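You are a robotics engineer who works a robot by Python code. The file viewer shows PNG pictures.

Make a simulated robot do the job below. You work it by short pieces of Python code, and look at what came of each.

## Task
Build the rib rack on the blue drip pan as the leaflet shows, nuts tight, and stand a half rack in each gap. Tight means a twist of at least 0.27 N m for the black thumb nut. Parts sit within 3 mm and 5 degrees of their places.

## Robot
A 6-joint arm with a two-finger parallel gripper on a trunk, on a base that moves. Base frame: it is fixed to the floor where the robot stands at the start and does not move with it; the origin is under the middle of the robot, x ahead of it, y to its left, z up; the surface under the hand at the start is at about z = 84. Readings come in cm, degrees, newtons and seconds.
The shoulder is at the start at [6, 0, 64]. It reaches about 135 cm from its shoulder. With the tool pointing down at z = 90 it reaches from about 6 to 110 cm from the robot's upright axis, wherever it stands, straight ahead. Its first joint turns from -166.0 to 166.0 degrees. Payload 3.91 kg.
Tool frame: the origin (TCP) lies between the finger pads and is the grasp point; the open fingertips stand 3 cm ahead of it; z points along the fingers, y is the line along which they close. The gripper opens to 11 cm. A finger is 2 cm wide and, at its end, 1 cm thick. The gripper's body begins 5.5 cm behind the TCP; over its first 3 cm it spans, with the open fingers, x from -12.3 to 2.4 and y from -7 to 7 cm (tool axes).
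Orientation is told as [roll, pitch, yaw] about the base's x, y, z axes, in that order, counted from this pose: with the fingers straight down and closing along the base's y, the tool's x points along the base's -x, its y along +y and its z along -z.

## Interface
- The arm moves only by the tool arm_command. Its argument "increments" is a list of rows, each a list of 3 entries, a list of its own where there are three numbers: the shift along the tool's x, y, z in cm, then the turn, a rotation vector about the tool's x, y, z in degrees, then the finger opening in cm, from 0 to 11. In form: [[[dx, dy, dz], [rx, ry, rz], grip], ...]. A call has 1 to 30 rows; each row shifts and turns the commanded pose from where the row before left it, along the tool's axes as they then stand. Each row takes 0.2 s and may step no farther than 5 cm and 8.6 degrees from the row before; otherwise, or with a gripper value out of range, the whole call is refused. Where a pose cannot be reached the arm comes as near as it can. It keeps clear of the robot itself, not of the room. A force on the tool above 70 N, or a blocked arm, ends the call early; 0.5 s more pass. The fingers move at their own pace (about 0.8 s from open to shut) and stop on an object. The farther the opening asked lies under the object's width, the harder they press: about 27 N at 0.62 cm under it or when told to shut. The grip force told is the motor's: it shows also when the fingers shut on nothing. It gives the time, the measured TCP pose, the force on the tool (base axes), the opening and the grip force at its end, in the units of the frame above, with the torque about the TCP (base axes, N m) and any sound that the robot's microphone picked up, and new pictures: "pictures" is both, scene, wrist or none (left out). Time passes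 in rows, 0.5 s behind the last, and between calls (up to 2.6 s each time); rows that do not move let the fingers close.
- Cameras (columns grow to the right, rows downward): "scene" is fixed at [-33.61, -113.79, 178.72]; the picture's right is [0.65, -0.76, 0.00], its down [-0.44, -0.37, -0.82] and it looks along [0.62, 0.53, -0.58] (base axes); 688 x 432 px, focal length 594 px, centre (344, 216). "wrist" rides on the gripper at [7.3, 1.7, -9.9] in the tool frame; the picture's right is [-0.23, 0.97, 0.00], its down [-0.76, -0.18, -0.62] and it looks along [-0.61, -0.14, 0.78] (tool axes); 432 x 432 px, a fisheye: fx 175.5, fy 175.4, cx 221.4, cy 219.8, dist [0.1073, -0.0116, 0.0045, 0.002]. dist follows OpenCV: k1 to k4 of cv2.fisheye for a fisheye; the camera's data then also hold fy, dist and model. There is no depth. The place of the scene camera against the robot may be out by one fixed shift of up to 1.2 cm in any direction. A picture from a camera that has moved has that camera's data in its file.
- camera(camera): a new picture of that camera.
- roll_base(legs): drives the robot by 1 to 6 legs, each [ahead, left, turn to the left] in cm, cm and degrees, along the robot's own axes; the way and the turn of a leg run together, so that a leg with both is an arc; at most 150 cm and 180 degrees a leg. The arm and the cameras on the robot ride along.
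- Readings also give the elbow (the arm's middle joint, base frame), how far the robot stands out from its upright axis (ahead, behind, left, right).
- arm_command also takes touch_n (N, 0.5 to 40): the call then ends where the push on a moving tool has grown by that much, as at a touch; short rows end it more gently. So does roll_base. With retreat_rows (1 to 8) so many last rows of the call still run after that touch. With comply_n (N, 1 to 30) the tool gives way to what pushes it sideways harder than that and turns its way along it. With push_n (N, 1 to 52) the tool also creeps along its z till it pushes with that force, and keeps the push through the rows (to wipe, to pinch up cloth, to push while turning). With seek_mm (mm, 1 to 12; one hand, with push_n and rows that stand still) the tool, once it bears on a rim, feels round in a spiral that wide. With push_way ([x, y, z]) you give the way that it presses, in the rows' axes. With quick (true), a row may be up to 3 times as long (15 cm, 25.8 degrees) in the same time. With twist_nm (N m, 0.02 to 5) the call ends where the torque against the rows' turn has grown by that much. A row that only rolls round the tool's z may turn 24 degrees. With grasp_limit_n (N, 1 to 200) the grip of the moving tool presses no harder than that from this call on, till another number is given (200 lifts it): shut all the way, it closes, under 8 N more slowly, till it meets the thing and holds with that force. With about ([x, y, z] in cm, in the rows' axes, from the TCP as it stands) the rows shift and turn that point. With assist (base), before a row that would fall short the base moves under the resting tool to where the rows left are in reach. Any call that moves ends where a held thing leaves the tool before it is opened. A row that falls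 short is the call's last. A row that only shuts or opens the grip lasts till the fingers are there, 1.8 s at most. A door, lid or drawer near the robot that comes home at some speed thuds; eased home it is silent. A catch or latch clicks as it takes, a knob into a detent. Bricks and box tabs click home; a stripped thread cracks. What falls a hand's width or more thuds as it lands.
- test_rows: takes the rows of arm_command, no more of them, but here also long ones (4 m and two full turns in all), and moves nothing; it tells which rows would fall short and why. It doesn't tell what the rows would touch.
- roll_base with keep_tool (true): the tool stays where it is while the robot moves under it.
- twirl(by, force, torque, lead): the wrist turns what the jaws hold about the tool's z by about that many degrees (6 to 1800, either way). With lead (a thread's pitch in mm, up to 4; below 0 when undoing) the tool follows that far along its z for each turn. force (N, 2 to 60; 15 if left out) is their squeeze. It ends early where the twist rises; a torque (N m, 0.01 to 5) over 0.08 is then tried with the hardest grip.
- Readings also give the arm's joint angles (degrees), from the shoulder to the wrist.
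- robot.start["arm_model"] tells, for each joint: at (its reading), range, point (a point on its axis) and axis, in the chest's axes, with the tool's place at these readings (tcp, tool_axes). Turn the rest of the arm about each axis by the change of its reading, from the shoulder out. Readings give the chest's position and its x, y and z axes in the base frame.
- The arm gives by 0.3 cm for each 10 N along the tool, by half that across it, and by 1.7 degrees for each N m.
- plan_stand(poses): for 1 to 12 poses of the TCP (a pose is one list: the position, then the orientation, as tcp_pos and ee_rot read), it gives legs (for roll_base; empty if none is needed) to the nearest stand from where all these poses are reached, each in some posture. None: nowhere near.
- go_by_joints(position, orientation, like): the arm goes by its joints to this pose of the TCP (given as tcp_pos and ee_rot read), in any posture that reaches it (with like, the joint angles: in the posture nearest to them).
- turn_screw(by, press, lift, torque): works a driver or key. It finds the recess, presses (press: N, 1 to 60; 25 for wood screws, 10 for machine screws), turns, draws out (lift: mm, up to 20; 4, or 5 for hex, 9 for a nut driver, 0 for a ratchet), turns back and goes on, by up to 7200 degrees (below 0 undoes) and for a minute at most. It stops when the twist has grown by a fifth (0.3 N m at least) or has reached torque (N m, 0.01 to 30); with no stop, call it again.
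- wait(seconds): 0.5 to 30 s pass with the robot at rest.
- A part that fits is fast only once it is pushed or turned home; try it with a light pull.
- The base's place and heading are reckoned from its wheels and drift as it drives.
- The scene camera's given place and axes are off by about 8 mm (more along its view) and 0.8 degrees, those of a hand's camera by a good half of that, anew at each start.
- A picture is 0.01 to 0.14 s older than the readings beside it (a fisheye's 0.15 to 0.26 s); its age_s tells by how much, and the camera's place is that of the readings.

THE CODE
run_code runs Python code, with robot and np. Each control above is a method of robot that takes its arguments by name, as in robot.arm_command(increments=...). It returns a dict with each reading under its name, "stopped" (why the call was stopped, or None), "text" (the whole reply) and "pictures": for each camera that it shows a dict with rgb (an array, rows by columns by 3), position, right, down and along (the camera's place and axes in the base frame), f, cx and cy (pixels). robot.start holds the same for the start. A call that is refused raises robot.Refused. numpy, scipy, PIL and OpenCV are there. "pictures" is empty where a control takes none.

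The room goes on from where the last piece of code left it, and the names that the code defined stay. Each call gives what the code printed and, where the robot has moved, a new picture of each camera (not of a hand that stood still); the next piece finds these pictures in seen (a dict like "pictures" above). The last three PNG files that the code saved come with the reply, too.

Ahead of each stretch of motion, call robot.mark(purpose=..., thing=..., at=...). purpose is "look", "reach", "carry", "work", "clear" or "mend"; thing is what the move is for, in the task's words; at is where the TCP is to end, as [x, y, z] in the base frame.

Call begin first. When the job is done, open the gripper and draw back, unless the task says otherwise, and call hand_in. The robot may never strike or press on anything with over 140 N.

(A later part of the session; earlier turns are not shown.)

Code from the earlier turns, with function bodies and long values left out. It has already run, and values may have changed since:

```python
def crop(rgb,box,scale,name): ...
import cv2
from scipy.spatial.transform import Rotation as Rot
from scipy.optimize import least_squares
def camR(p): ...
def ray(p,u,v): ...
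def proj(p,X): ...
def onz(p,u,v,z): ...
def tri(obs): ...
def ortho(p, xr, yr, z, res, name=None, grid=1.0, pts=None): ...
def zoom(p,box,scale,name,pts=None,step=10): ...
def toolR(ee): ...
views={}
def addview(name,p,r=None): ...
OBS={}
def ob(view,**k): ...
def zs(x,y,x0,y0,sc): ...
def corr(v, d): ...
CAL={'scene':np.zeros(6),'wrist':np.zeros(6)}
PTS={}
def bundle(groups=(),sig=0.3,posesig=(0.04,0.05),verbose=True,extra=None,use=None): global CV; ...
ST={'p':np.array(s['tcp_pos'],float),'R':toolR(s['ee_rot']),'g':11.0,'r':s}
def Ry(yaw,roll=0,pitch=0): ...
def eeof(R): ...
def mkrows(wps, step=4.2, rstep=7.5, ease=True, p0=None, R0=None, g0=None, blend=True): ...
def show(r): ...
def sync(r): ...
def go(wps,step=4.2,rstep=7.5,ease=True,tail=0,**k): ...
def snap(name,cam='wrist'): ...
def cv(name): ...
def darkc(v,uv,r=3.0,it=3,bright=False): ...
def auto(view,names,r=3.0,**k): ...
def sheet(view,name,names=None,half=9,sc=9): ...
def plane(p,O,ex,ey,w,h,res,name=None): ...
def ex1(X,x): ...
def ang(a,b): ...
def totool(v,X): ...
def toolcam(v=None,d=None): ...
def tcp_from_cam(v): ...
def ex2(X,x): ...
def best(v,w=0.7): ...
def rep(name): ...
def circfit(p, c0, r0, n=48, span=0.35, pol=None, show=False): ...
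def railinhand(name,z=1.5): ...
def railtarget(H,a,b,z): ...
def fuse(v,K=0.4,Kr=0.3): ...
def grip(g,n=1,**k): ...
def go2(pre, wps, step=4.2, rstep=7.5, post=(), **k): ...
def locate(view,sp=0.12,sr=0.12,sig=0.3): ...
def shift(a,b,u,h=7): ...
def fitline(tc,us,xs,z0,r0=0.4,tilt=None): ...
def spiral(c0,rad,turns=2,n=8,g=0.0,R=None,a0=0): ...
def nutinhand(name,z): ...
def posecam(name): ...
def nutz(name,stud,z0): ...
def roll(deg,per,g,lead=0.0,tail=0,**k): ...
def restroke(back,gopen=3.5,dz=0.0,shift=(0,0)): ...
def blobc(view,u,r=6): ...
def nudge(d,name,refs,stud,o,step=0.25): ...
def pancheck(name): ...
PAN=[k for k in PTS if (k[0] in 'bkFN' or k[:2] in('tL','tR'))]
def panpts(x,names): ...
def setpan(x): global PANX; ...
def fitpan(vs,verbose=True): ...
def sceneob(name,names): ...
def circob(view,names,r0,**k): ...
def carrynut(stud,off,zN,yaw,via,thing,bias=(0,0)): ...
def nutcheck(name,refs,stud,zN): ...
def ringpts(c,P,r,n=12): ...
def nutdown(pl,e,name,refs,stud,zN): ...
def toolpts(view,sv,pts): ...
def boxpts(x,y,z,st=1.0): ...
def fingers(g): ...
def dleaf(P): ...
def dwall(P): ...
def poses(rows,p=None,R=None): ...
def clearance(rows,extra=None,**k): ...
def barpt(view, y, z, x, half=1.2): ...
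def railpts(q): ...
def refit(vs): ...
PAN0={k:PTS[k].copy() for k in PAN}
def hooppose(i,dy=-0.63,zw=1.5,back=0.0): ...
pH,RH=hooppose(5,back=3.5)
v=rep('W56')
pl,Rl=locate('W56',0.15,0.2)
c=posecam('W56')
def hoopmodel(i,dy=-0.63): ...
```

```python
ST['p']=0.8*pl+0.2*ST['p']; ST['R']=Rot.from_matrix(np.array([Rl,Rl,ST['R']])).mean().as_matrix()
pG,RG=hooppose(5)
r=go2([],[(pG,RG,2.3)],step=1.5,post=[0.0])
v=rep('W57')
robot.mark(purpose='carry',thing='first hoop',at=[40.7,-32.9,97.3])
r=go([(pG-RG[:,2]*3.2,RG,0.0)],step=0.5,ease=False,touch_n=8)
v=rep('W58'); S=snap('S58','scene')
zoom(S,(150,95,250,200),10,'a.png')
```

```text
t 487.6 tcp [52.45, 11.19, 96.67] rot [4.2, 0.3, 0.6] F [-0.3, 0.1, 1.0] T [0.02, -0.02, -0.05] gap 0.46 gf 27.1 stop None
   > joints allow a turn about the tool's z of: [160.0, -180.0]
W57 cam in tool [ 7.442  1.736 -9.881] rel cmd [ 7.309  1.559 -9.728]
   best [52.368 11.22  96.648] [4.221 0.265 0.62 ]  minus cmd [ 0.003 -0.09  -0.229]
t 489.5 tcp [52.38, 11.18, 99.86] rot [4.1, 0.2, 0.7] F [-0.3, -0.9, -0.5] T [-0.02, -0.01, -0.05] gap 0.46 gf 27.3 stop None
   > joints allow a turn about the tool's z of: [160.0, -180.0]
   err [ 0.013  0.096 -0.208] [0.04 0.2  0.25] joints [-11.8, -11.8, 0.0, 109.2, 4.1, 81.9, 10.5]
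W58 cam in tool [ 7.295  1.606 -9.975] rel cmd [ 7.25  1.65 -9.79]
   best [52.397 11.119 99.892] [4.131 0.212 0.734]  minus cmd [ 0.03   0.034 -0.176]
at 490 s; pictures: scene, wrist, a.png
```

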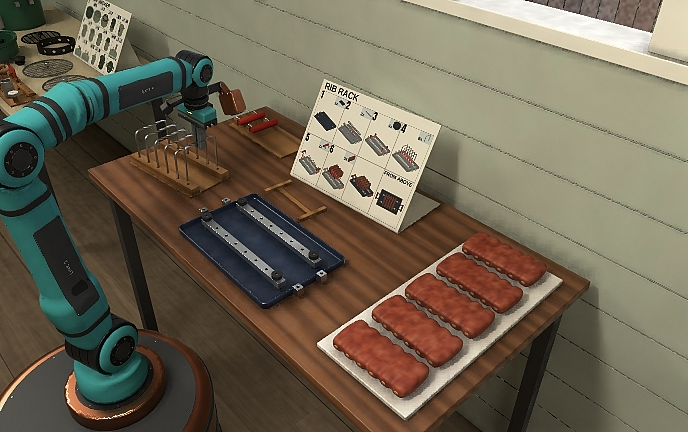

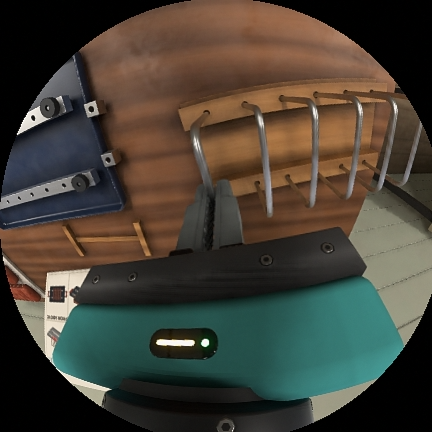

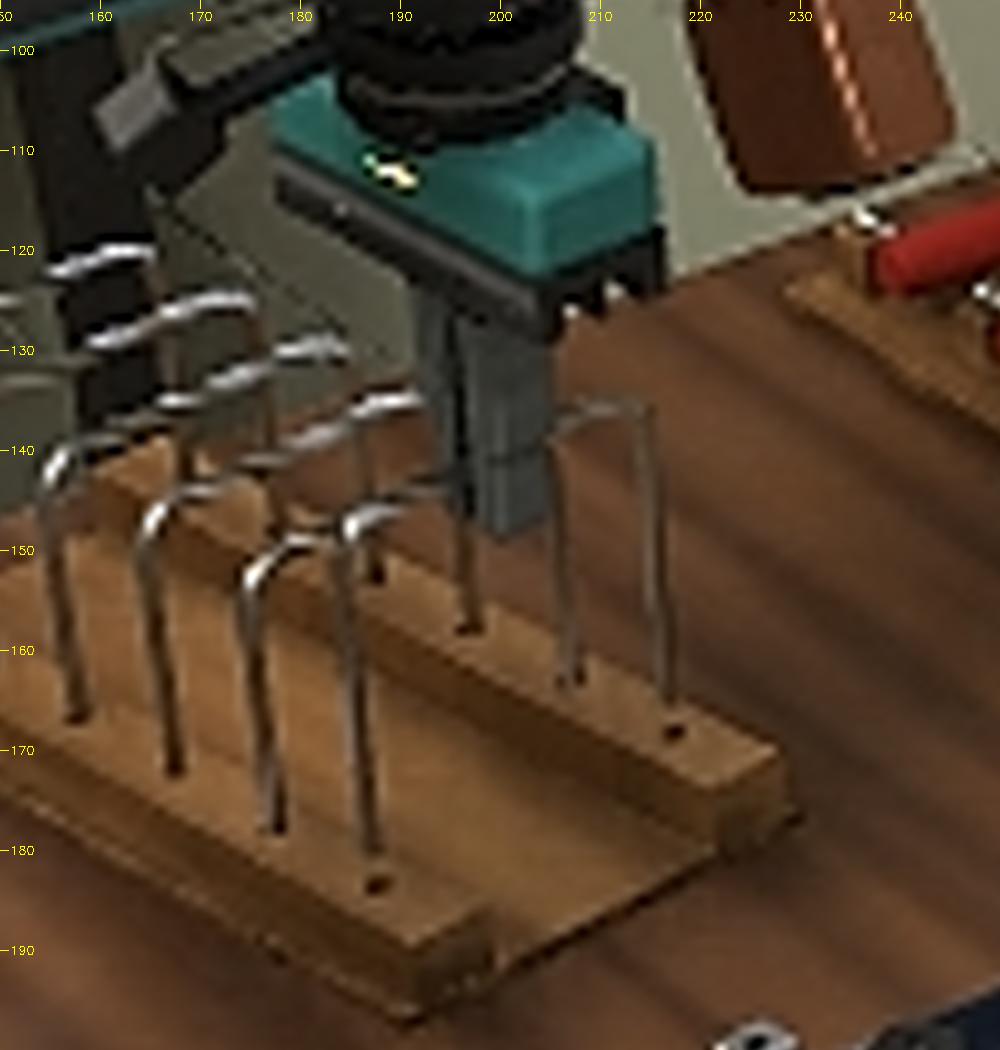

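```python
def slot(i):
    a,b=PTS['N%d'%i],PTS['F%d'%i]; d=b-a; return (a+b)/2,np.degrees(np.arctan2(d[1],d[0]))
def carryhoop(i,zt=12.35,hover=0.9):
    c,yaw=slot(i); R=Ry(yaw); p=c+[0,0,zt+hover]; p0=ST['p']
    via=[(p0+[0,-0.8,2.4],None,0.0),(p0*[1,1,0]+[-1.2,-4.5,103.2],toolR([2,0,-1]),0.0),(c*[1,1,0]+[0.6,3.5,102.8],R,0.0),(p+[0,0,1.2],R,0.0)]
    rows,p1,R1,g=mkrows(via,4.2,8.0); rows2,p2,R2,g=mkrows([(p,R,0.0)],0.5,8,False,p0=p1,R0=R1,g0=0.0)
    rows+=rows2+[[[0,0,0],[0,0,0],0.0]]*2
    r=robot.arm_command(increments=rows); show(r); ST.update(p=p2,R=R2,r=r)
    if r['stopped']: sync(r)
ST['p']=ST['p']+[0.02,0.05,-0.15]
carryhoop(6)
```

```text
t 493.7 tcp [40.8, -33.02, 99.97] rot [0.3, 0.1, -6.8] F [-0.5, 0.1, -0.5] T [0.02, -0.03, 0.03] gap 0.46 gf 27.6 stop None
   > mean force: [0.23, -0.07, -0.99]
   > joints allow a turn about the tool's z of: [200.0, -130.0]
at 494 s; pictures: scene, wrist
```

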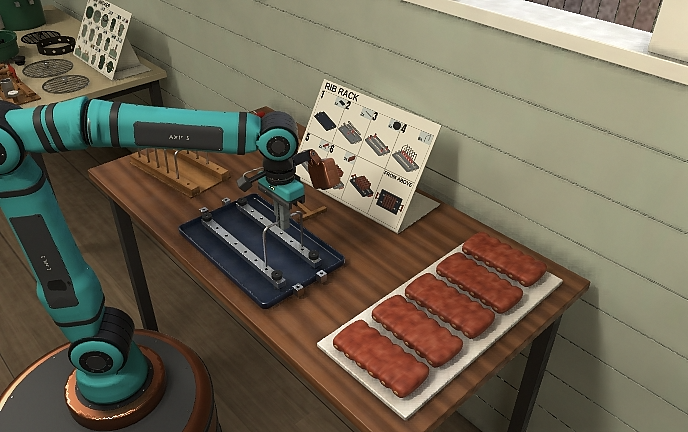

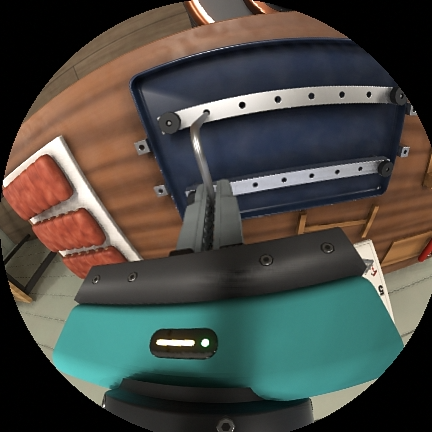

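```python
v=rep('W59'); S=snap('S59','scene')
circob('W59',['N3','N4','N5','F3','F4','F5','kRf','kRn'],0.4); pl,Rl=locate('W59',0.15,0.2); c=posecam('W59')
hm=[(x,0,z) for x in(5.5,-5.5) for z in(4,8,12.35)]
zoom(v,(170,85,260,215),8,'a.png',pts=[proj(c,pl+Rl@np.array(q)) for q in hm]+ringpts(c,PTS['N6'],0.4,8)+ringpts(c,PTS['F6'],0.4,8))
zoom(S,(250,205,325,285),13,'b.png',step=5,pts=[proj(cv('S59'),pl+Rl@np.array(q)) for q in hm]+[proj(cv('S59'),PTS[k]) for k in('N6','F6')])
```

```text
W59 cam in tool [ 7.265  1.715 -9.908] rel cmd [ 7.142  1.502 -9.737]
   best [ 40.834 -33.02   99.96 ] [ 0.25   0.132 -6.813]  minus cmd [ 0.133 -0.138 -0.203]
N3 [ 0.015 -0.057  0.   ] 0.384 0.018 
N4 [ 0.025 -0.072  0.   ] 0.394 0.017 
N5 [ 0.042 -0.113  0.   ] 0.389 0.015 
F3 [ 0.064 -0.074  0.   ] 0.359 0.027 
F4 [ 0.054 -0.083  0.   ] 0.381 0.034 
F5 [ 0.023 -0.077  0.   ] 0.353 0.032 
kRf [ 0.095 -0.194  0.   ] 0.339 0.033 
kRn [ 0.075 -0.207  0.   ] 0.374 0.02 
locate [ 40.79  -32.951  99.843] [ 0.332  0.076 -6.917] d [-0.044  0.069 -0.117  0.074 -0.065 -0.104] rms 0.1195303428723387
at 494 s; pictures: a.png, b.png
```

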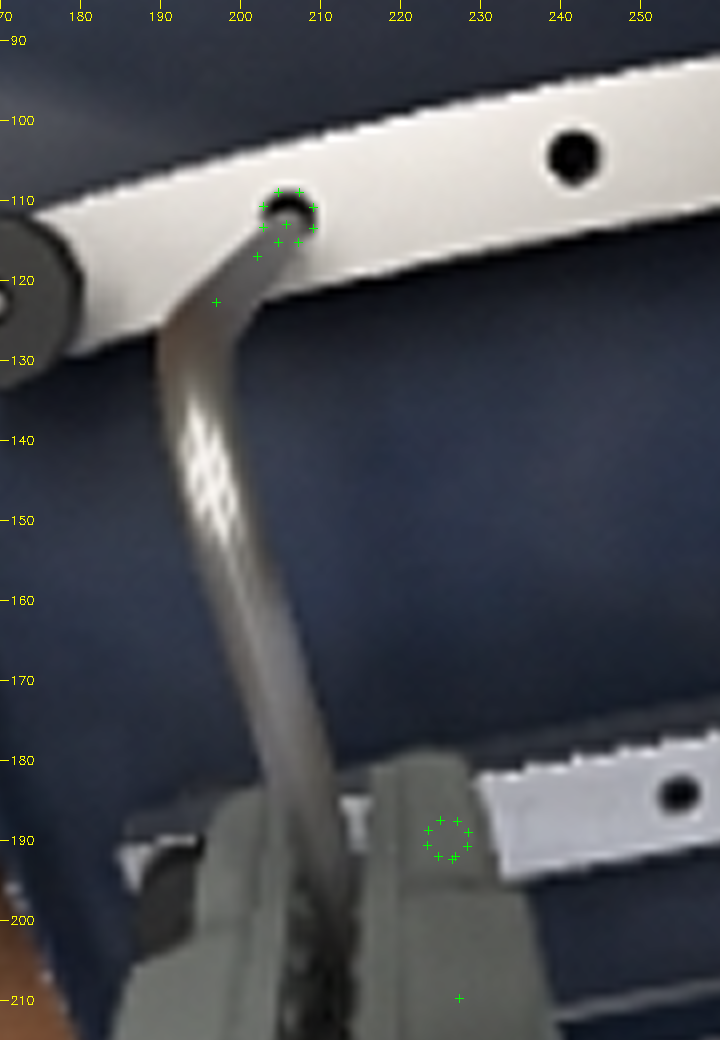

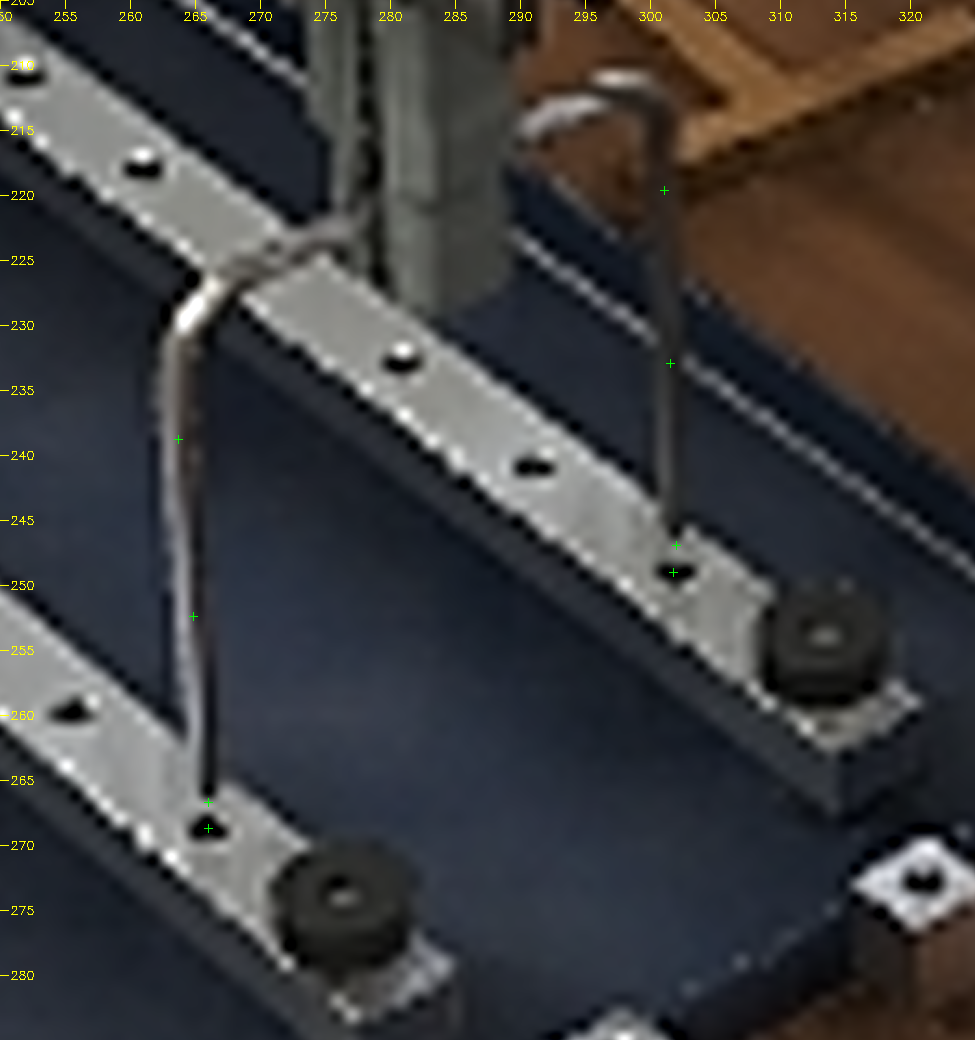

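```python
tc=toolcam(v)
zoom(v,(196,104,216,124),40,'a.png',step=2,pts=ringpts(tc,np.array([5.5,0,12.1]),0.3,12))
zoom(views['W58'],(196,104,216,124),40,'b.png',step=2,pts=ringpts(tc,np.array([5.5,0,12.1]),0.3,12))
for u in[(195.6,143),(199.5,160),(206,180)]: print('bar',onz(tc,*u,1.3))
print('holes in tool',Rl.T@(PTS['N6']-pl),Rl.T@(PTS['F6']-pl))
```

```text
bar [ 4.608 -0.019  1.3  ]
bar [ 3.472 -0.105  1.3  ]
bar [ 1.978 -0.09   1.3  ]
holes in tool [ 5.544 -0.    12.938] [-5.385 -0.035 12.923]
at 494 s; pictures: a.png, b.png
```

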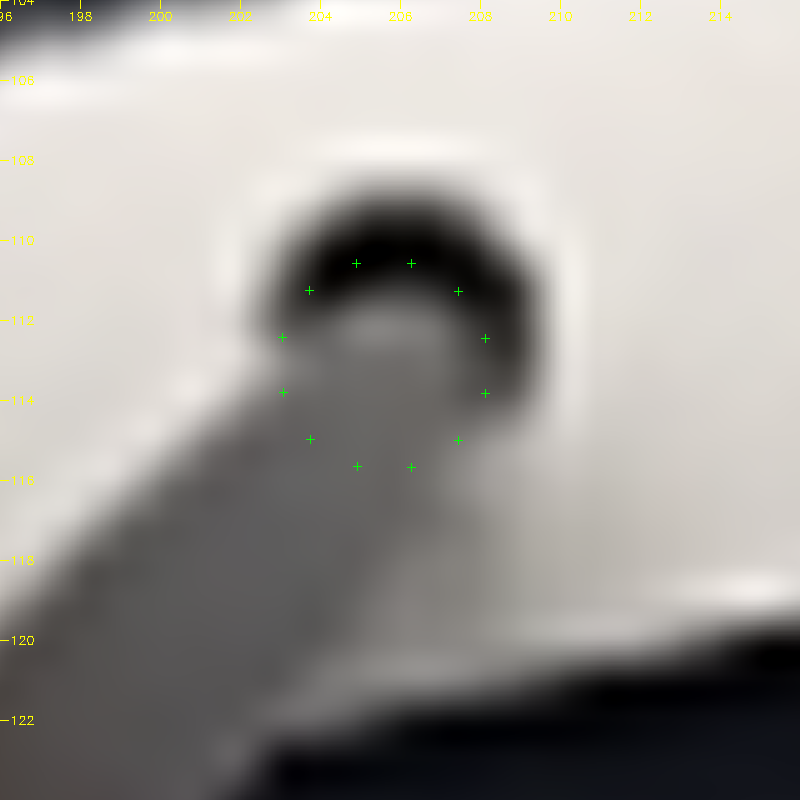

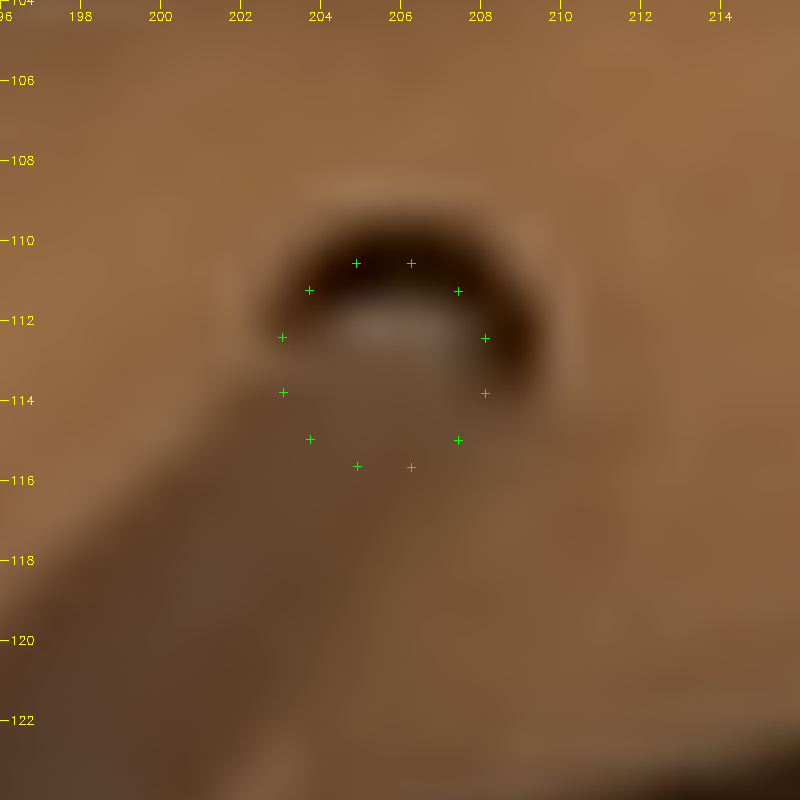

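```python
ST['p'],ST['R']=pl.copy(),Rl.copy()
q=pl+Rl@[0.11,-0.02,0]
r=go([(q+Rl@[0,0,0.35],None,0.0),(q+Rl@[0,0,3.6],None,0.0)],step=0.2,ease=False,touch_n=6)
v=rep('W60'); S=snap('S60','scene')
circob('W60',['N3','N4','N5','F3','F4','F5','kRf','kRn'],0.4,quiet=True); pl,Rl=locate('W60',0.15,0.2)
zoom(S,(250,205,325,285),13,'b.png',step=5)
```

```text
t 498.0 tcp [40.74, -32.97, 96.55] rot [0.2, 0.2, -6.8] F [0.9, -0.2, 2.7] T [0.04, 0.08, 0.01] gap 0.46 gf 26.9 stop None
   > joints allow a turn about the tool's z of: [200.0, -130.0]
   err [ 0.063 -0.033  0.307] [-0.116  0.139  0.118] joints [43.6, -11.0, 0.0, 112.0, 0.1, 79.3, -36.9]
W60 cam in tool [ 7.373  1.697 -9.878] rel cmd [  7.289   1.681 -10.197]
   best [ 40.704 -32.965  96.521] [ 0.237  0.187 -6.824]  minus cmd [ 0.028 -0.029  0.278]
locate [ 40.703 -32.872  96.454] [ 0.298  0.125 -6.918] d [-0.001  0.093 -0.067  0.053 -0.069 -0.095] rms 0.09239729680268731
at 498 s; pictures: scene, wrist, b.png
```

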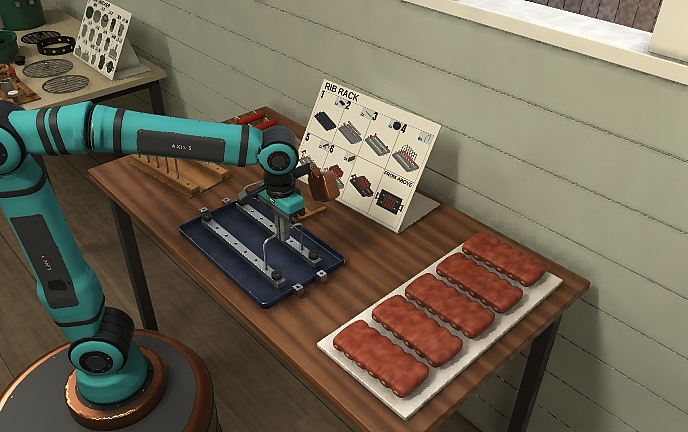

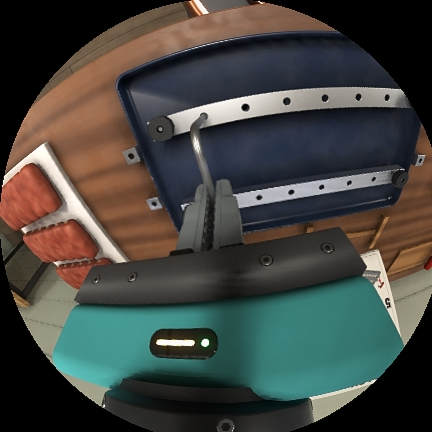

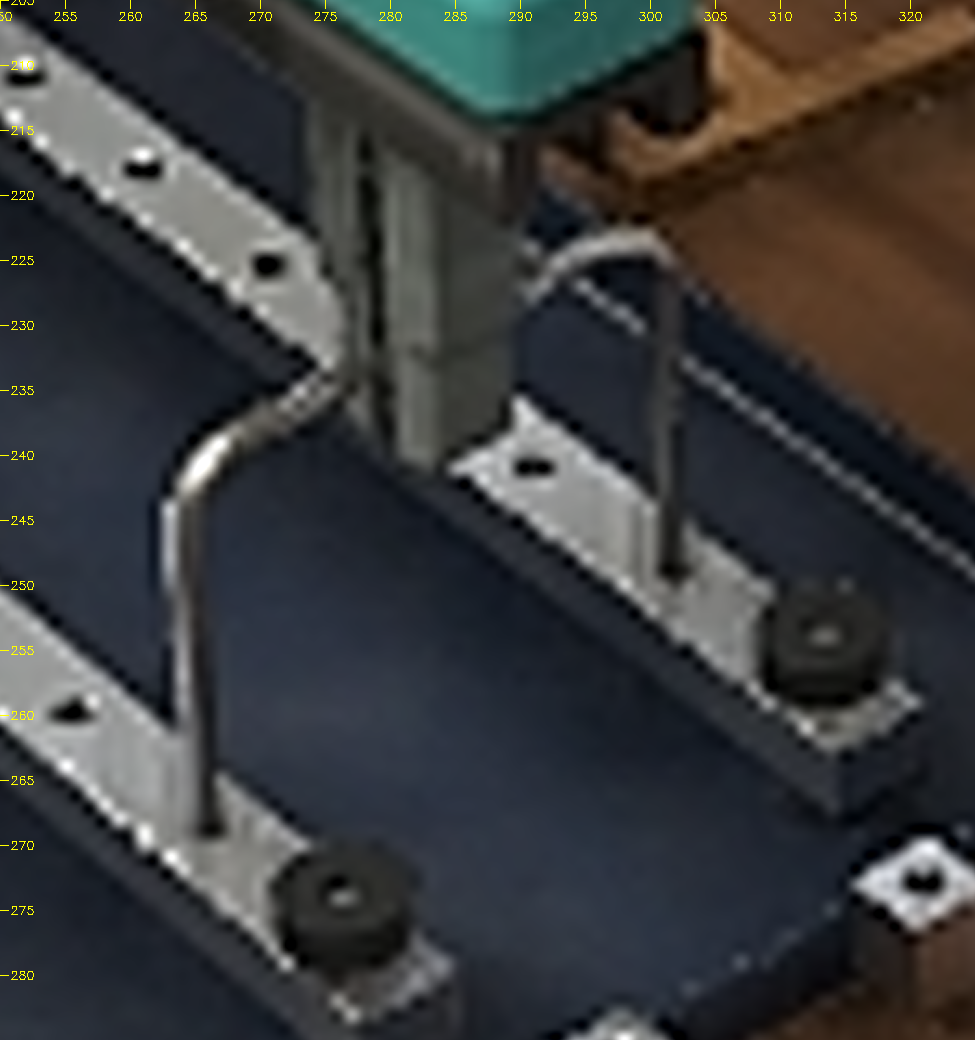

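```python
robot.mark(purpose='work',thing='first hoop',at=[40.7,-32.9,96.4])
r=go([(ST['p']+Rl@[0,0,0.35],None,0.0)],step=0.1,ease=False,tail=2)
v=rep('W61'); circob('W61',['N3','N4','N5','F3','F4','F5','kRf','kRn'],0.4,quiet=True); pl,Rl=locate('W61',0.15,0.2)
print(shift('W60','W61',np.array([197.,150.])))
```

```text
t 499.3 tcp [40.69, -32.99, 96.54] rot [0.2, 0.2, -6.8] F [2.1, 0.5, 8.9] T [0.01, 0.09, 0.01] gap 0.46 gf 27.3 stop None
   > mean force: [1.44, 0.07, 8.34]
   > joints allow a turn about the tool's z of: [200.0, -130.0]
   err [ 0.014 -0.055  0.647] [-0.116  0.139  0.118] joints [43.7, -11.0, 0.0, 112.0, 0.1, 79.2, -36.9]
W61 cam in tool [ 7.317  1.734 -9.919] rel cmd [  7.28    1.693 -10.577]
   best [ 40.705 -32.966  96.546] [ 0.229  0.116 -6.818]  minus cmd [ 0.029 -0.031  0.653]
locate [ 40.662 -32.888  96.454] [ 0.292  0.113 -6.883] d [-0.043  0.078 -0.092  0.062 -0.01  -0.065] rms 0.08433456898986659
[0.112 0.649]
at 499 s; pictures: scene, wrist
```

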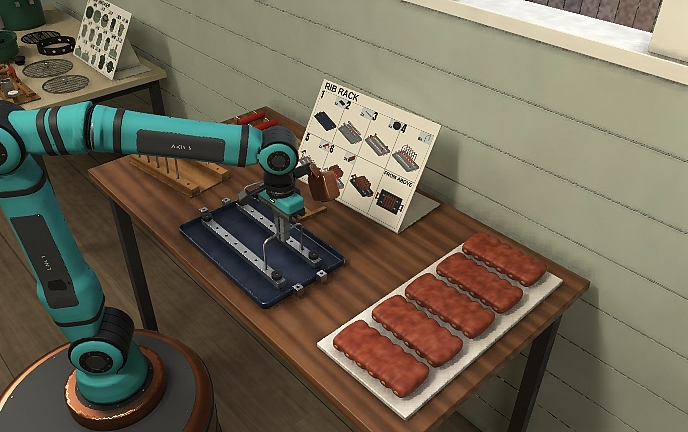

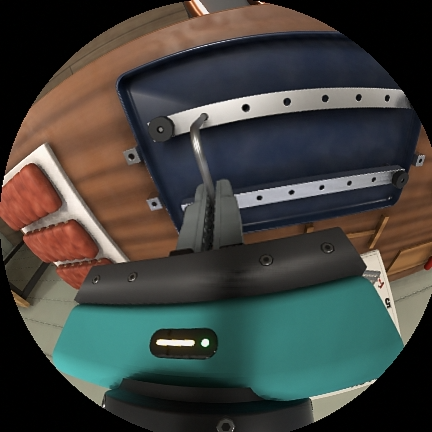

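```python
def release_to_hoop(i,thing,prev,unload=0.3):
    robot.mark(purpose='clear',thing=prev,at=(ST['p']+[0,0,3.5]).tolist())
    r=robot.arm_command(increments=[[[0,0,-unload],[0,0,0],0.0],[[0,0,0],[0,0,0],2.3]]); show(r); ST['g']=2.3
    ST['p']=np.array([ST['p'][0],ST['p'][1],0.5*r['tcp_pos'][2]+0.5*ST['p'][2]])
    pH,RH=hooppose(i,back=3.2)
    robot.mark(purpose='reach',thing=thing,at=hooppose(i)[0].tolist())
    p0=ST['p']
    return go([(p0+[0,0,2.9],None,2.3),(p0+[0.8,3,4.6],None,2.3),(pH+[-0.8,-3.5,1.2],RH,2.3),(pH,RH,2.3)],4.4,8.3,tail=2)
ST['p'],ST['R']=pl.copy(),Rl.copy()
r=release_to_hoop(4,'second hoop','first hoop',unload=0.45)
```

```text
t 500.2 tcp [40.68, -32.91, 96.51] rot [-0.1, -0.2, -6.8] F [-0.4, 0.5, -0.4] T [0.02, 0.02, 0.03] gap 2.27 gf 0.0 stop None
   > joints allow a turn about the tool's z of: [200.0, -130.0]
t 504.2 tcp [52.44, 15.48, 99.95] rot [3.7, 0.1, 0.4] F [-0.6, 0.8, 0.8] T [-0.01, 0.03, 0.01] gap 2.27 gf 0.2 stop None
   > mean force: [0.05, 0.43, -0.05]
   > joints allow a turn about the tool's z of: [150.0, -180.0]
   err [ 0.009 -0.294 -0.118] [-0.359  0.097 -0.05 ] joints [-17.1, -10.7, 0.0, 108.2, 3.6, 81.5, 16.1]
at 504 s; pictures: scene, wrist
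```

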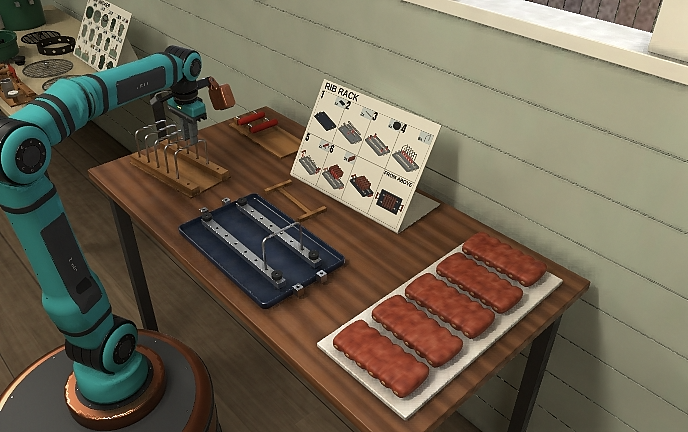

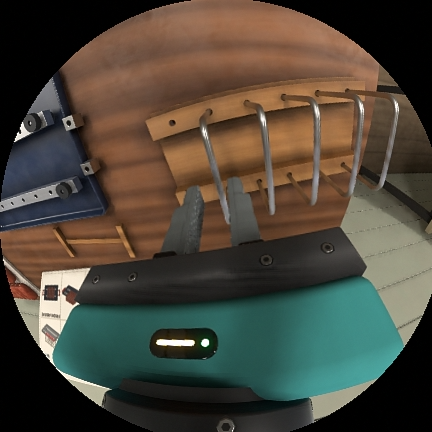

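```python
def holdercheck(name,i):
    v=rep(name); circob(name,['kLf','kLn','F1','N1']+['h%s%d'%(a,j) for j in range(i+1,6) for a in'nf'],0.4,quiet=True); print([k for a,k in OBS if a==name])
    pl,Rl=locate(name,0.15,0.2); c=posecam(name)
    zoom(v,(150,75,310,235),6,'a.png',pts=[proj(c,q) for j in range(max(0,i-1),i+1) for q in hoopmodel(j)]); return pl,Rl
pl,Rl=holdercheck('W62',4)
def rackhoop(i,lean=0.0):
    a,b=PTS['N%d'%i],PTS['F%d'%i]; up=np.array([0.14*lean,lean,95.25-86.91]); return [a+up*k for k in(0,0.4,0.8)]+[b+up*k for k in(0,0.4,0.8)]+[a+up+(b-a)*k for k in(0.2,0.5,0.8)]
S=snap('S62','scene'); zoom(S,(250,205,325,285),13,'b.png',step=5,pts=[proj(cv('S62'),q) for q in rackhoop(6)])
```

```text
W62 cam in tool [ 7.199  1.872 -9.737] rel cmd [ 7.174  1.639 -9.64 ]
   best [52.525 15.605 99.831] [3.689 0.09  0.366]  minus cmd [ 0.093 -0.169 -0.237]
['kLf', 'kLn', 'F1', 'hn5']
locate [52.365 15.624 99.948] [3.63  0.184 0.323] d [-0.159  0.019  0.117 -0.06   0.094 -0.043] rms 0.13960775074931617
at 504 s; pictures: a.png, b.png
```

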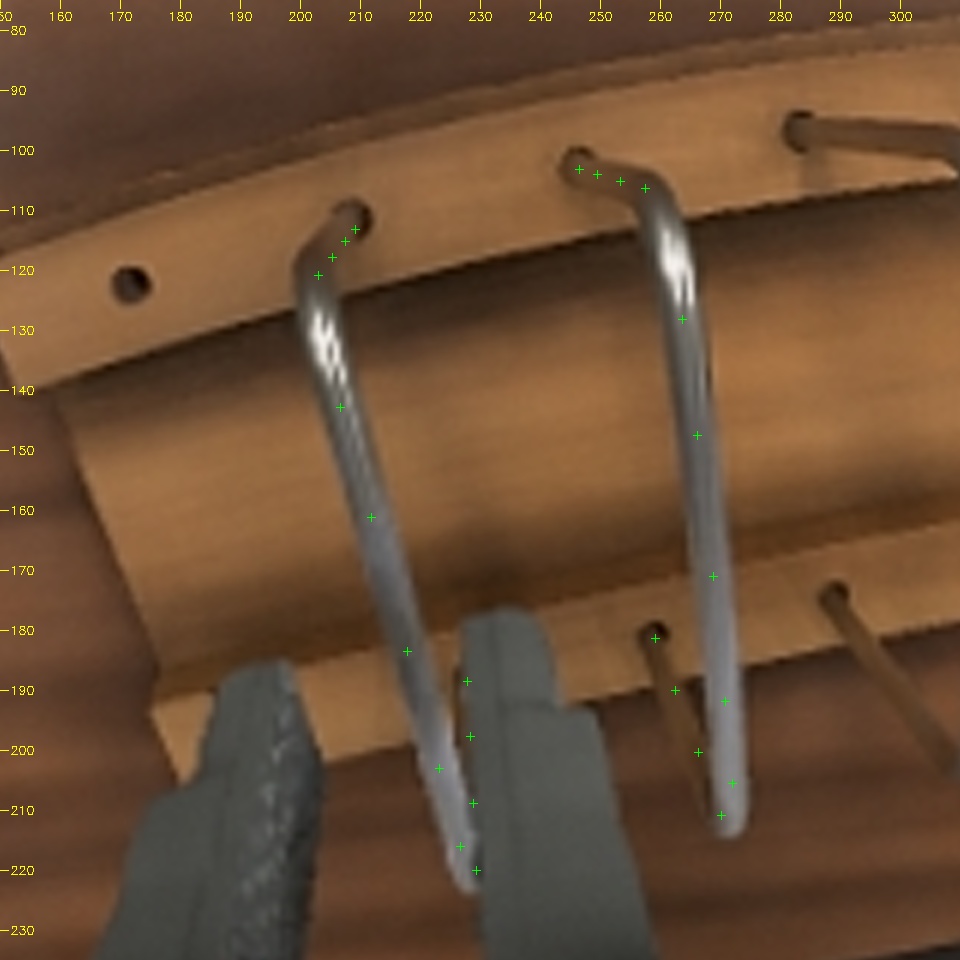

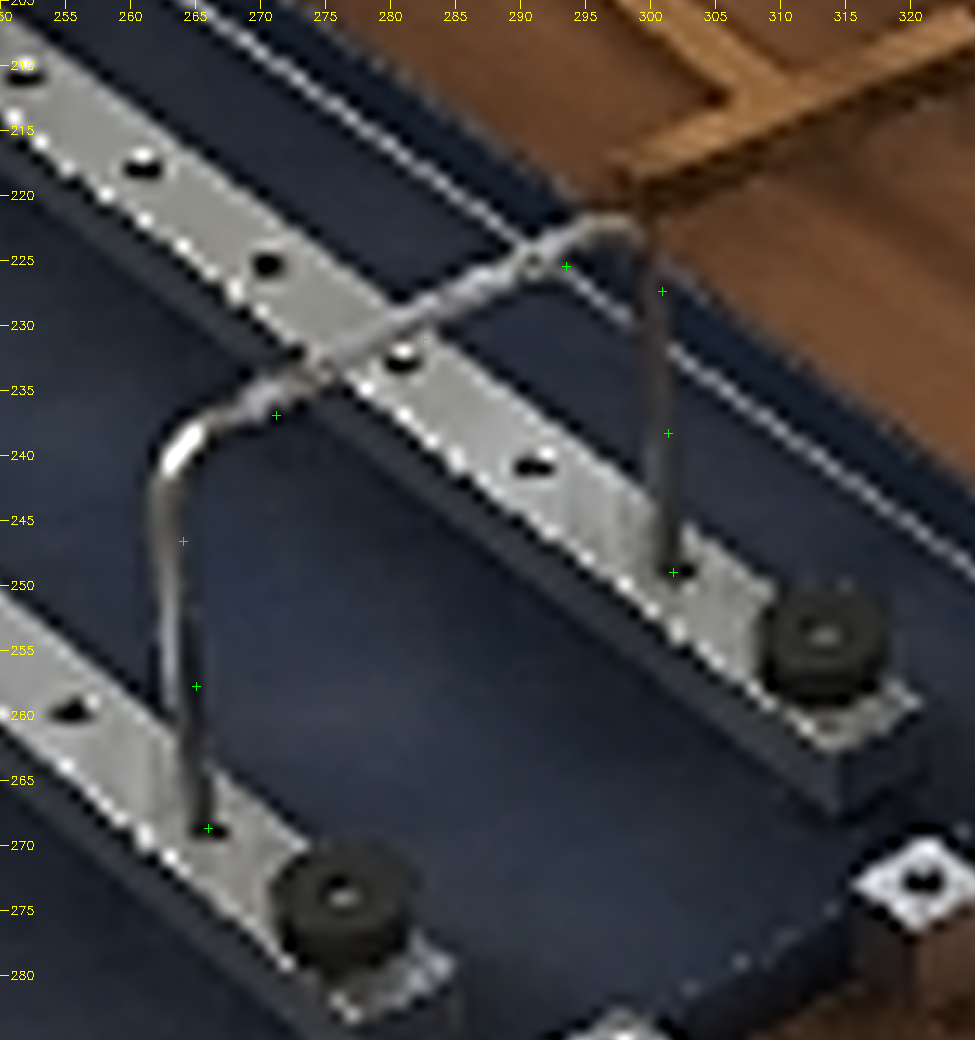

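```python
for i in range(6):
    y=12.05+4.725*(5-i); x=52.37-0.017*(5-i)
    PTS['hn%d'%i]=np.array([x-5.47,y-0.045,86.48]); PTS['hf%d'%i]=np.array([x+5.47,y+0.045,86.48])
def takehoop(i,k,pl,Rl,thing,name):
    ST['p']=0.8*pl+0.2*ST['p']; ST['R']=Rot.from_matrix(np.array([Rl,Rl,ST['R']])).mean().as_matrix()
    pG,RG=hooppose(i)
    r=go2([],[(pG,RG,2.3)],step=1.5,post=[0.0]); assert 0.3<r['finger_gap']<0.7
    v=rep(name+'g'); pb,_=best(v); zw=0.6*pb[2]+0.4*pG[2]-95.38
    c,yaw=slot(k); robot.mark(purpose='carry',thing=thing,at=[c[0],c[1],96.6])
    zt=zw+10.85; print('zt',zt)
    R=Ry(yaw); p=c+[0,0,zt+0.9]; ST['p']=ST['p']+0.5*(pb-ST['p']); p0=ST['p']-RG[:,2]*3.0
    rows,p1,R1,g=mkrows([(p0,RG,0.0)],1.0,8,False)
    via=[(p0+[0,-0.8,2.4],None,0.0),(p0*[1,1,0]+[-1.2,-4.5,103.2],toolR([2,0,-1]),0.0),(c*[1,1,0]+[0.6,3.5,102.8],R,0.0),(p+[0,0,1.2],R,0.0)]
    r1,p1,R1,g=mkrows(via,4.2,8.0,p0=p1,R0=R1,g0=0.0); r2,p2,R2,g=mkrows([(p,R,0.0)],0.5,8,False,p0=p1,R0=R1,g0=0.0)
    r=robot.arm_command(increments=rows+r1+r2+[[[0,0,0],[0,0,0],0.0]]*2); show(r); ST.update(p=p2,R=R2,r=r)
    if r['stopped']: sync(r)
    return zt
def tipfit(v,zt):
    # centre line of the near leg in the tool frame, from its two edges
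    tc=toolcam(v); img=v['rgb'].astype(np.float32); g=img.mean(2)
    return tc
def hovercheck(name,k,zt):
    v=rep(name); S=snap('S'+name[1:],'scene')
    circob(name,['N%d'%j for j in range(max(1,k-3),k)]+['F%d'%j for j in range(max(1,k-3),k)]+['kRf','kRn','kLf','kLn'],0.4,quiet=True); print([q for a,q in OBS if a==name])
    pl,Rl=locate(name,0.15,0.2); tc=toolcam(v); hN=Rl.T@(PTS['N%d'%k]-pl); hF=Rl.T@(PTS['F%d'%k]-pl); print('holes in tool',hN,hF)
    zoom(v,(190,100,220,130),30,'a.png',step=2,pts=ringpts(tc,np.array([5.47,0,zt]),0.28,12)+[proj(tc,[5.47,0,z]) for z in(zt,9,6)])
    c=cv('S'+name[1:]); u=proj(c,pl)
    zoom(S,(int(u[0])-35,int(u[1])-15,int(u[0])+35,int(u[1])+55),13,'b.png',step=5,pts=[proj(c,pl+Rl@np.array([x,0,z])) for x in(5.47,-5.47) for z in(4,8,zt)]+[proj(c,PTS[q+str(k)]) for q in'NF'])
    return pl,Rl,hN,hF
zt=takehoop(4,5,pl,Rl,'second hoop','W63')
```

```text
t 505.9 tcp [52.57, 16.03, 96.91] rot [3.9, -0.1, 0.4] F [-0.8, -0.1, -0.7] T [0.02, 0.05, -0.01] gap 0.45 gf 26.8 stop None
   > joints allow a turn about the tool's z of: [150.0, -180.0]
W63g cam in tool [ 7.186  1.694 -9.85 ] rel cmd [ 6.986  1.719 -9.867]
   best [52.667 16.031 96.863] [ 3.973 -0.129  0.314]  minus cmd [ 0.313 -0.008 -0.013]
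zt 12.338161181070808
t 511.0 tcp [41.54, -28.82, 100.09] rot [0.2, -0.4, -7.1] F [0.5, 0.0, -0.3] T [0.01, 0.01, -0.01] gap 0.45 gf 27.3 stop None
   > mean force: [0.29, 0.22, -0.31]
   > joints allow a turn about the tool's z of: [200.0, -140.0]
at 511 s; pictures: scene, wrist
```

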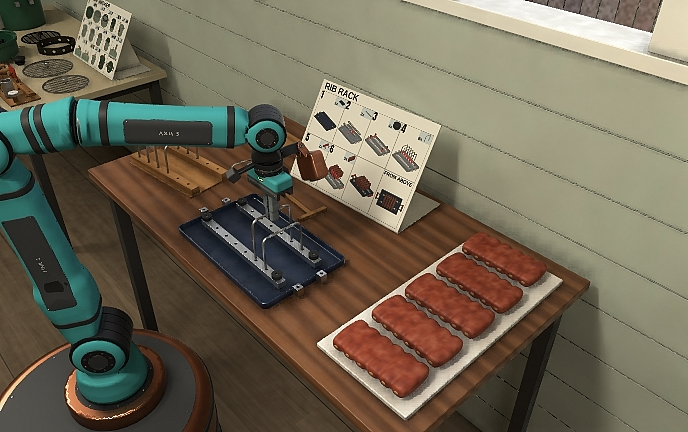

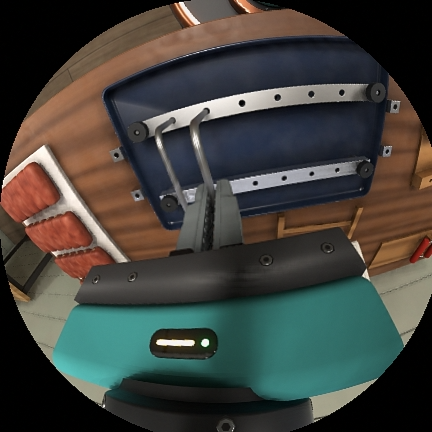

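```python
pl,Rl,hN,hF=hovercheck('W64',5,zt)
```

```text
W64 cam in tool [ 7.363  1.769 -9.806] rel cmd [ 7.169  1.588 -9.699]
   best [ 41.51  -28.758 100.003] [ 0.248 -0.332 -7.065]  minus cmd [ 0.212 -0.117 -0.148]
['N2', 'N3', 'N4', 'F2', 'F3', 'F4', 'kRf', 'kRn', 'kLf']
locate [ 41.482 -28.747  99.943] [ 0.262 -0.303 -7.116] d [-0.028  0.011 -0.06   0.018  0.027 -0.051] rms 0.07429043481753347
holes in tool [ 5.73   0.021 13.001] [-5.2    0.024 13.058]
at 511 s; pictures: a.png, b.png
```

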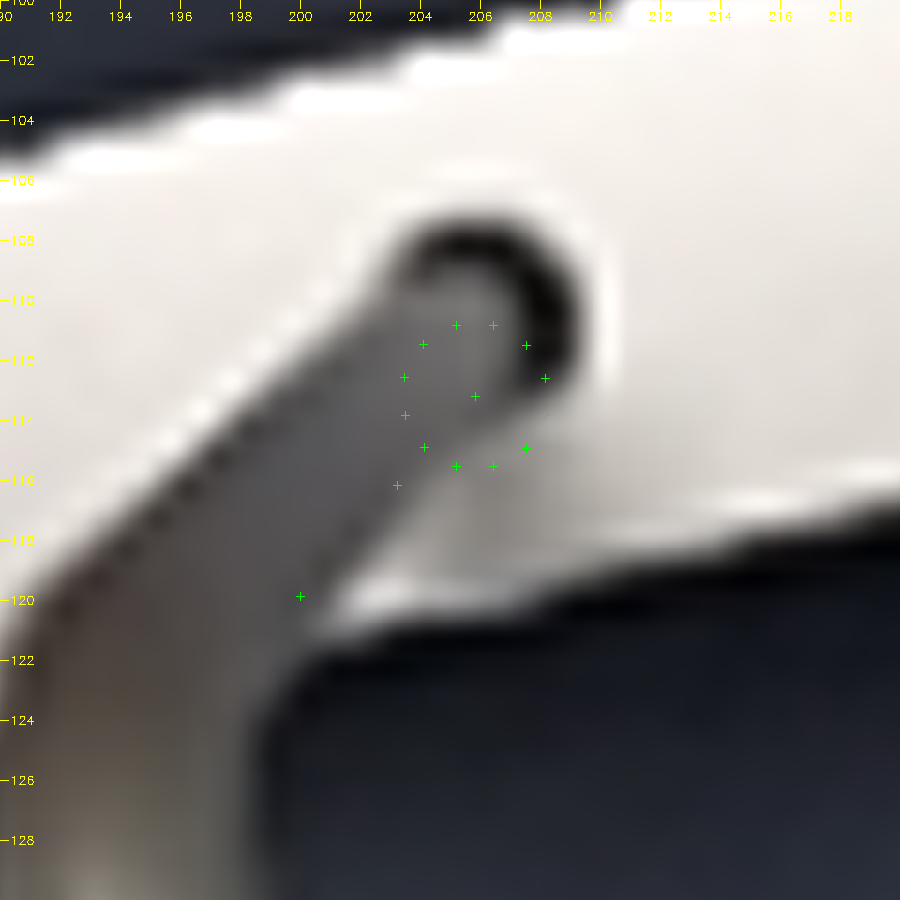

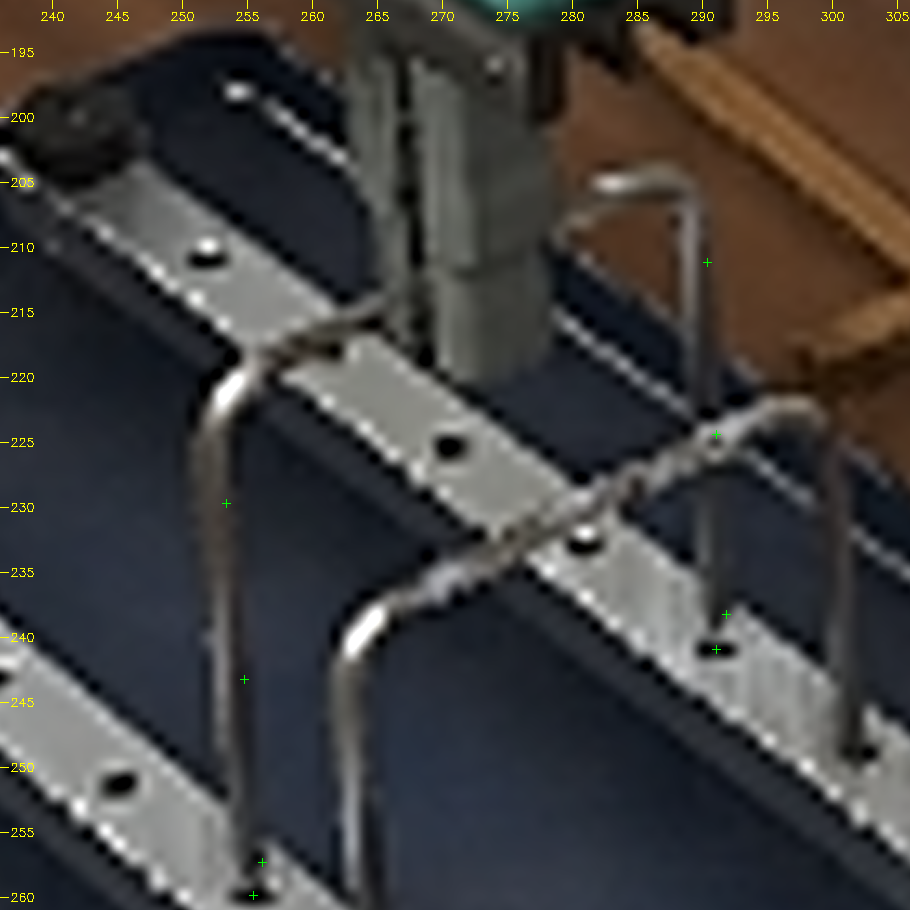

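```python
def inserthoop(pl,Rl,tip_uv,hN,hF,zt,name):
    tc=toolcam(); tip=onz(tc,*tip_uv,zt); d=(hN+hF)/2-(tip-[5.47,0,0]); dyaw=np.degrees((hN[1]-hF[1])/10.93)
    print('tip',tip,'shift',d[:2],'turn',dyaw)
    ST['p'],ST['R']=pl.copy(),Rl.copy(); q=pl+Rl@[d[0],d[1],0]; R2=Rl@Rot.from_euler('z',dyaw,degrees=True).as_matrix()
    depth=pl[2]-(84.33+zt)+0.3
    r=go([(q+[0,0,-0.3],R2,0.0),(q+[0,0,-depth],R2,0.0)],step=0.25,ease=False,touch_n=7,tail=1)
    v=rep(name); p,R=best(v); print('tips z',p[2]-zt,'F',r['wrist_force']); return p,R
p,R=inserthoop(pl,Rl,(205.0,111.2),hN,hF,zt,'W65')
```

```text
tip [ 5.715 -0.031 12.338] shift [0.02  0.054] turn -0.013186086130189791
t 514.9 tcp [41.47, -28.73, 96.86] rot [0.3, -0.4, -7.0] F [1.7, 0.9, 0.7] T [0.04, -0.06, -0.04] gap 0.45 gf 26.9 stop stopped in row 16: the force on the tool changed by as much as was asked; the commanded pose now lies on the row's line, as far along as the tool got
   > joints allow a turn about the tool's z of: [200.0, -140.0]
   > stopped in row 16: the force on the tool changed by as much as was asked; the commanded pose now lies on the row's line, as far along as the tool got
W65 cam in tool [ 7.441  1.799 -9.813] rel cmd [ 7.441  1.799 -9.813]
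   best [ 41.399 -28.65   96.787] [ 0.332 -0.436 -7.033]  minus cmd [-0.071  0.08  -0.073]
tips z 84.4492973855001 F [1.7, 0.9, 0.7]
at 515 s; pictures: scene, wrist
```

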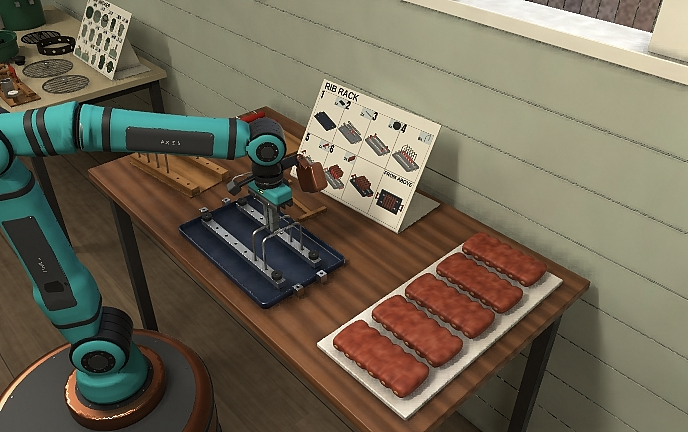

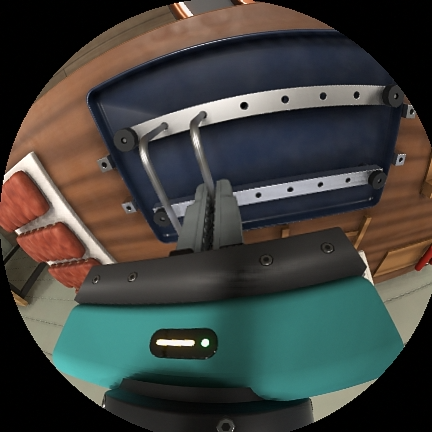

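```python
ST['p'],ST['R']=p.copy(),R.copy()
r=release_to_hoop(3,'third hoop','second hoop',unload=0.0)
```

```text
t 515.8 tcp [41.48, -28.72, 96.85] rot [0.3, -0.4, -7.0] F [0.3, -0.7, -0.2] T [-0.01, 0.01, -0.01] gap 2.28 gf 0.0 stop None
   > mean force: [0.24, 0.44, 0.08]
   > joints allow a turn about the tool's z of: [200.0, -140.0]
t 520.1 tcp [52.24, 20.24, 99.87] rot [3.7, 0.2, 0.5] F [0.2, 0.2, -0.2] T [-0.03, 0.02, 0.02] gap 2.28 gf 0.1 stop None
   > mean force: [0.03, 0.4, 0.16]
   > joints allow a turn about the tool's z of: [150.0, -190.0]
   err [-0.099 -0.297 -0.198] [-0.36   0.197  0.051] joints [-22.3, -9.3, 0.0, 106.9, 3.6, 81.0, 21.5]
at 520 s; pictures: scene, wrist
```

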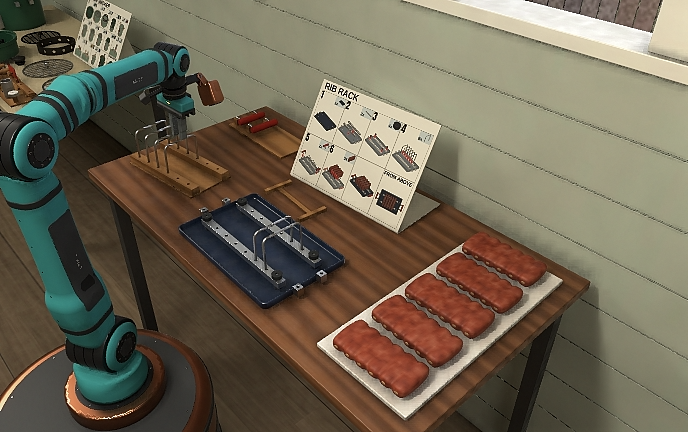

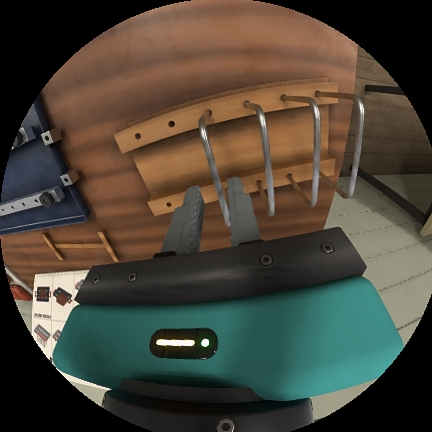

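```python
pl,Rl=holdercheck('W66',3)
S=snap('S66','scene'); zoom(S,(240,200,325,285),12,'b.png',step=5,pts=[proj(cv('S66'),q) for k in(5,6) for q in rackhoop(k)])
```

```text
W66 cam in tool [ 7.254  1.919 -9.952] rel cmd [ 7.321  1.667 -9.788]
   best [52.28  20.386 99.899] [3.72  0.232 0.4  ]  minus cmd [-0.059 -0.152 -0.169]
['kLf', 'kLn', 'hn4', 'hn5', 'hf5']
locate [52.305 20.468 99.837] [3.694 0.304 0.266] d [ 0.025  0.083 -0.061 -0.027  0.072 -0.134] rms 0.1577357526927801
at 520 s; pictures: a.png, b.png
```

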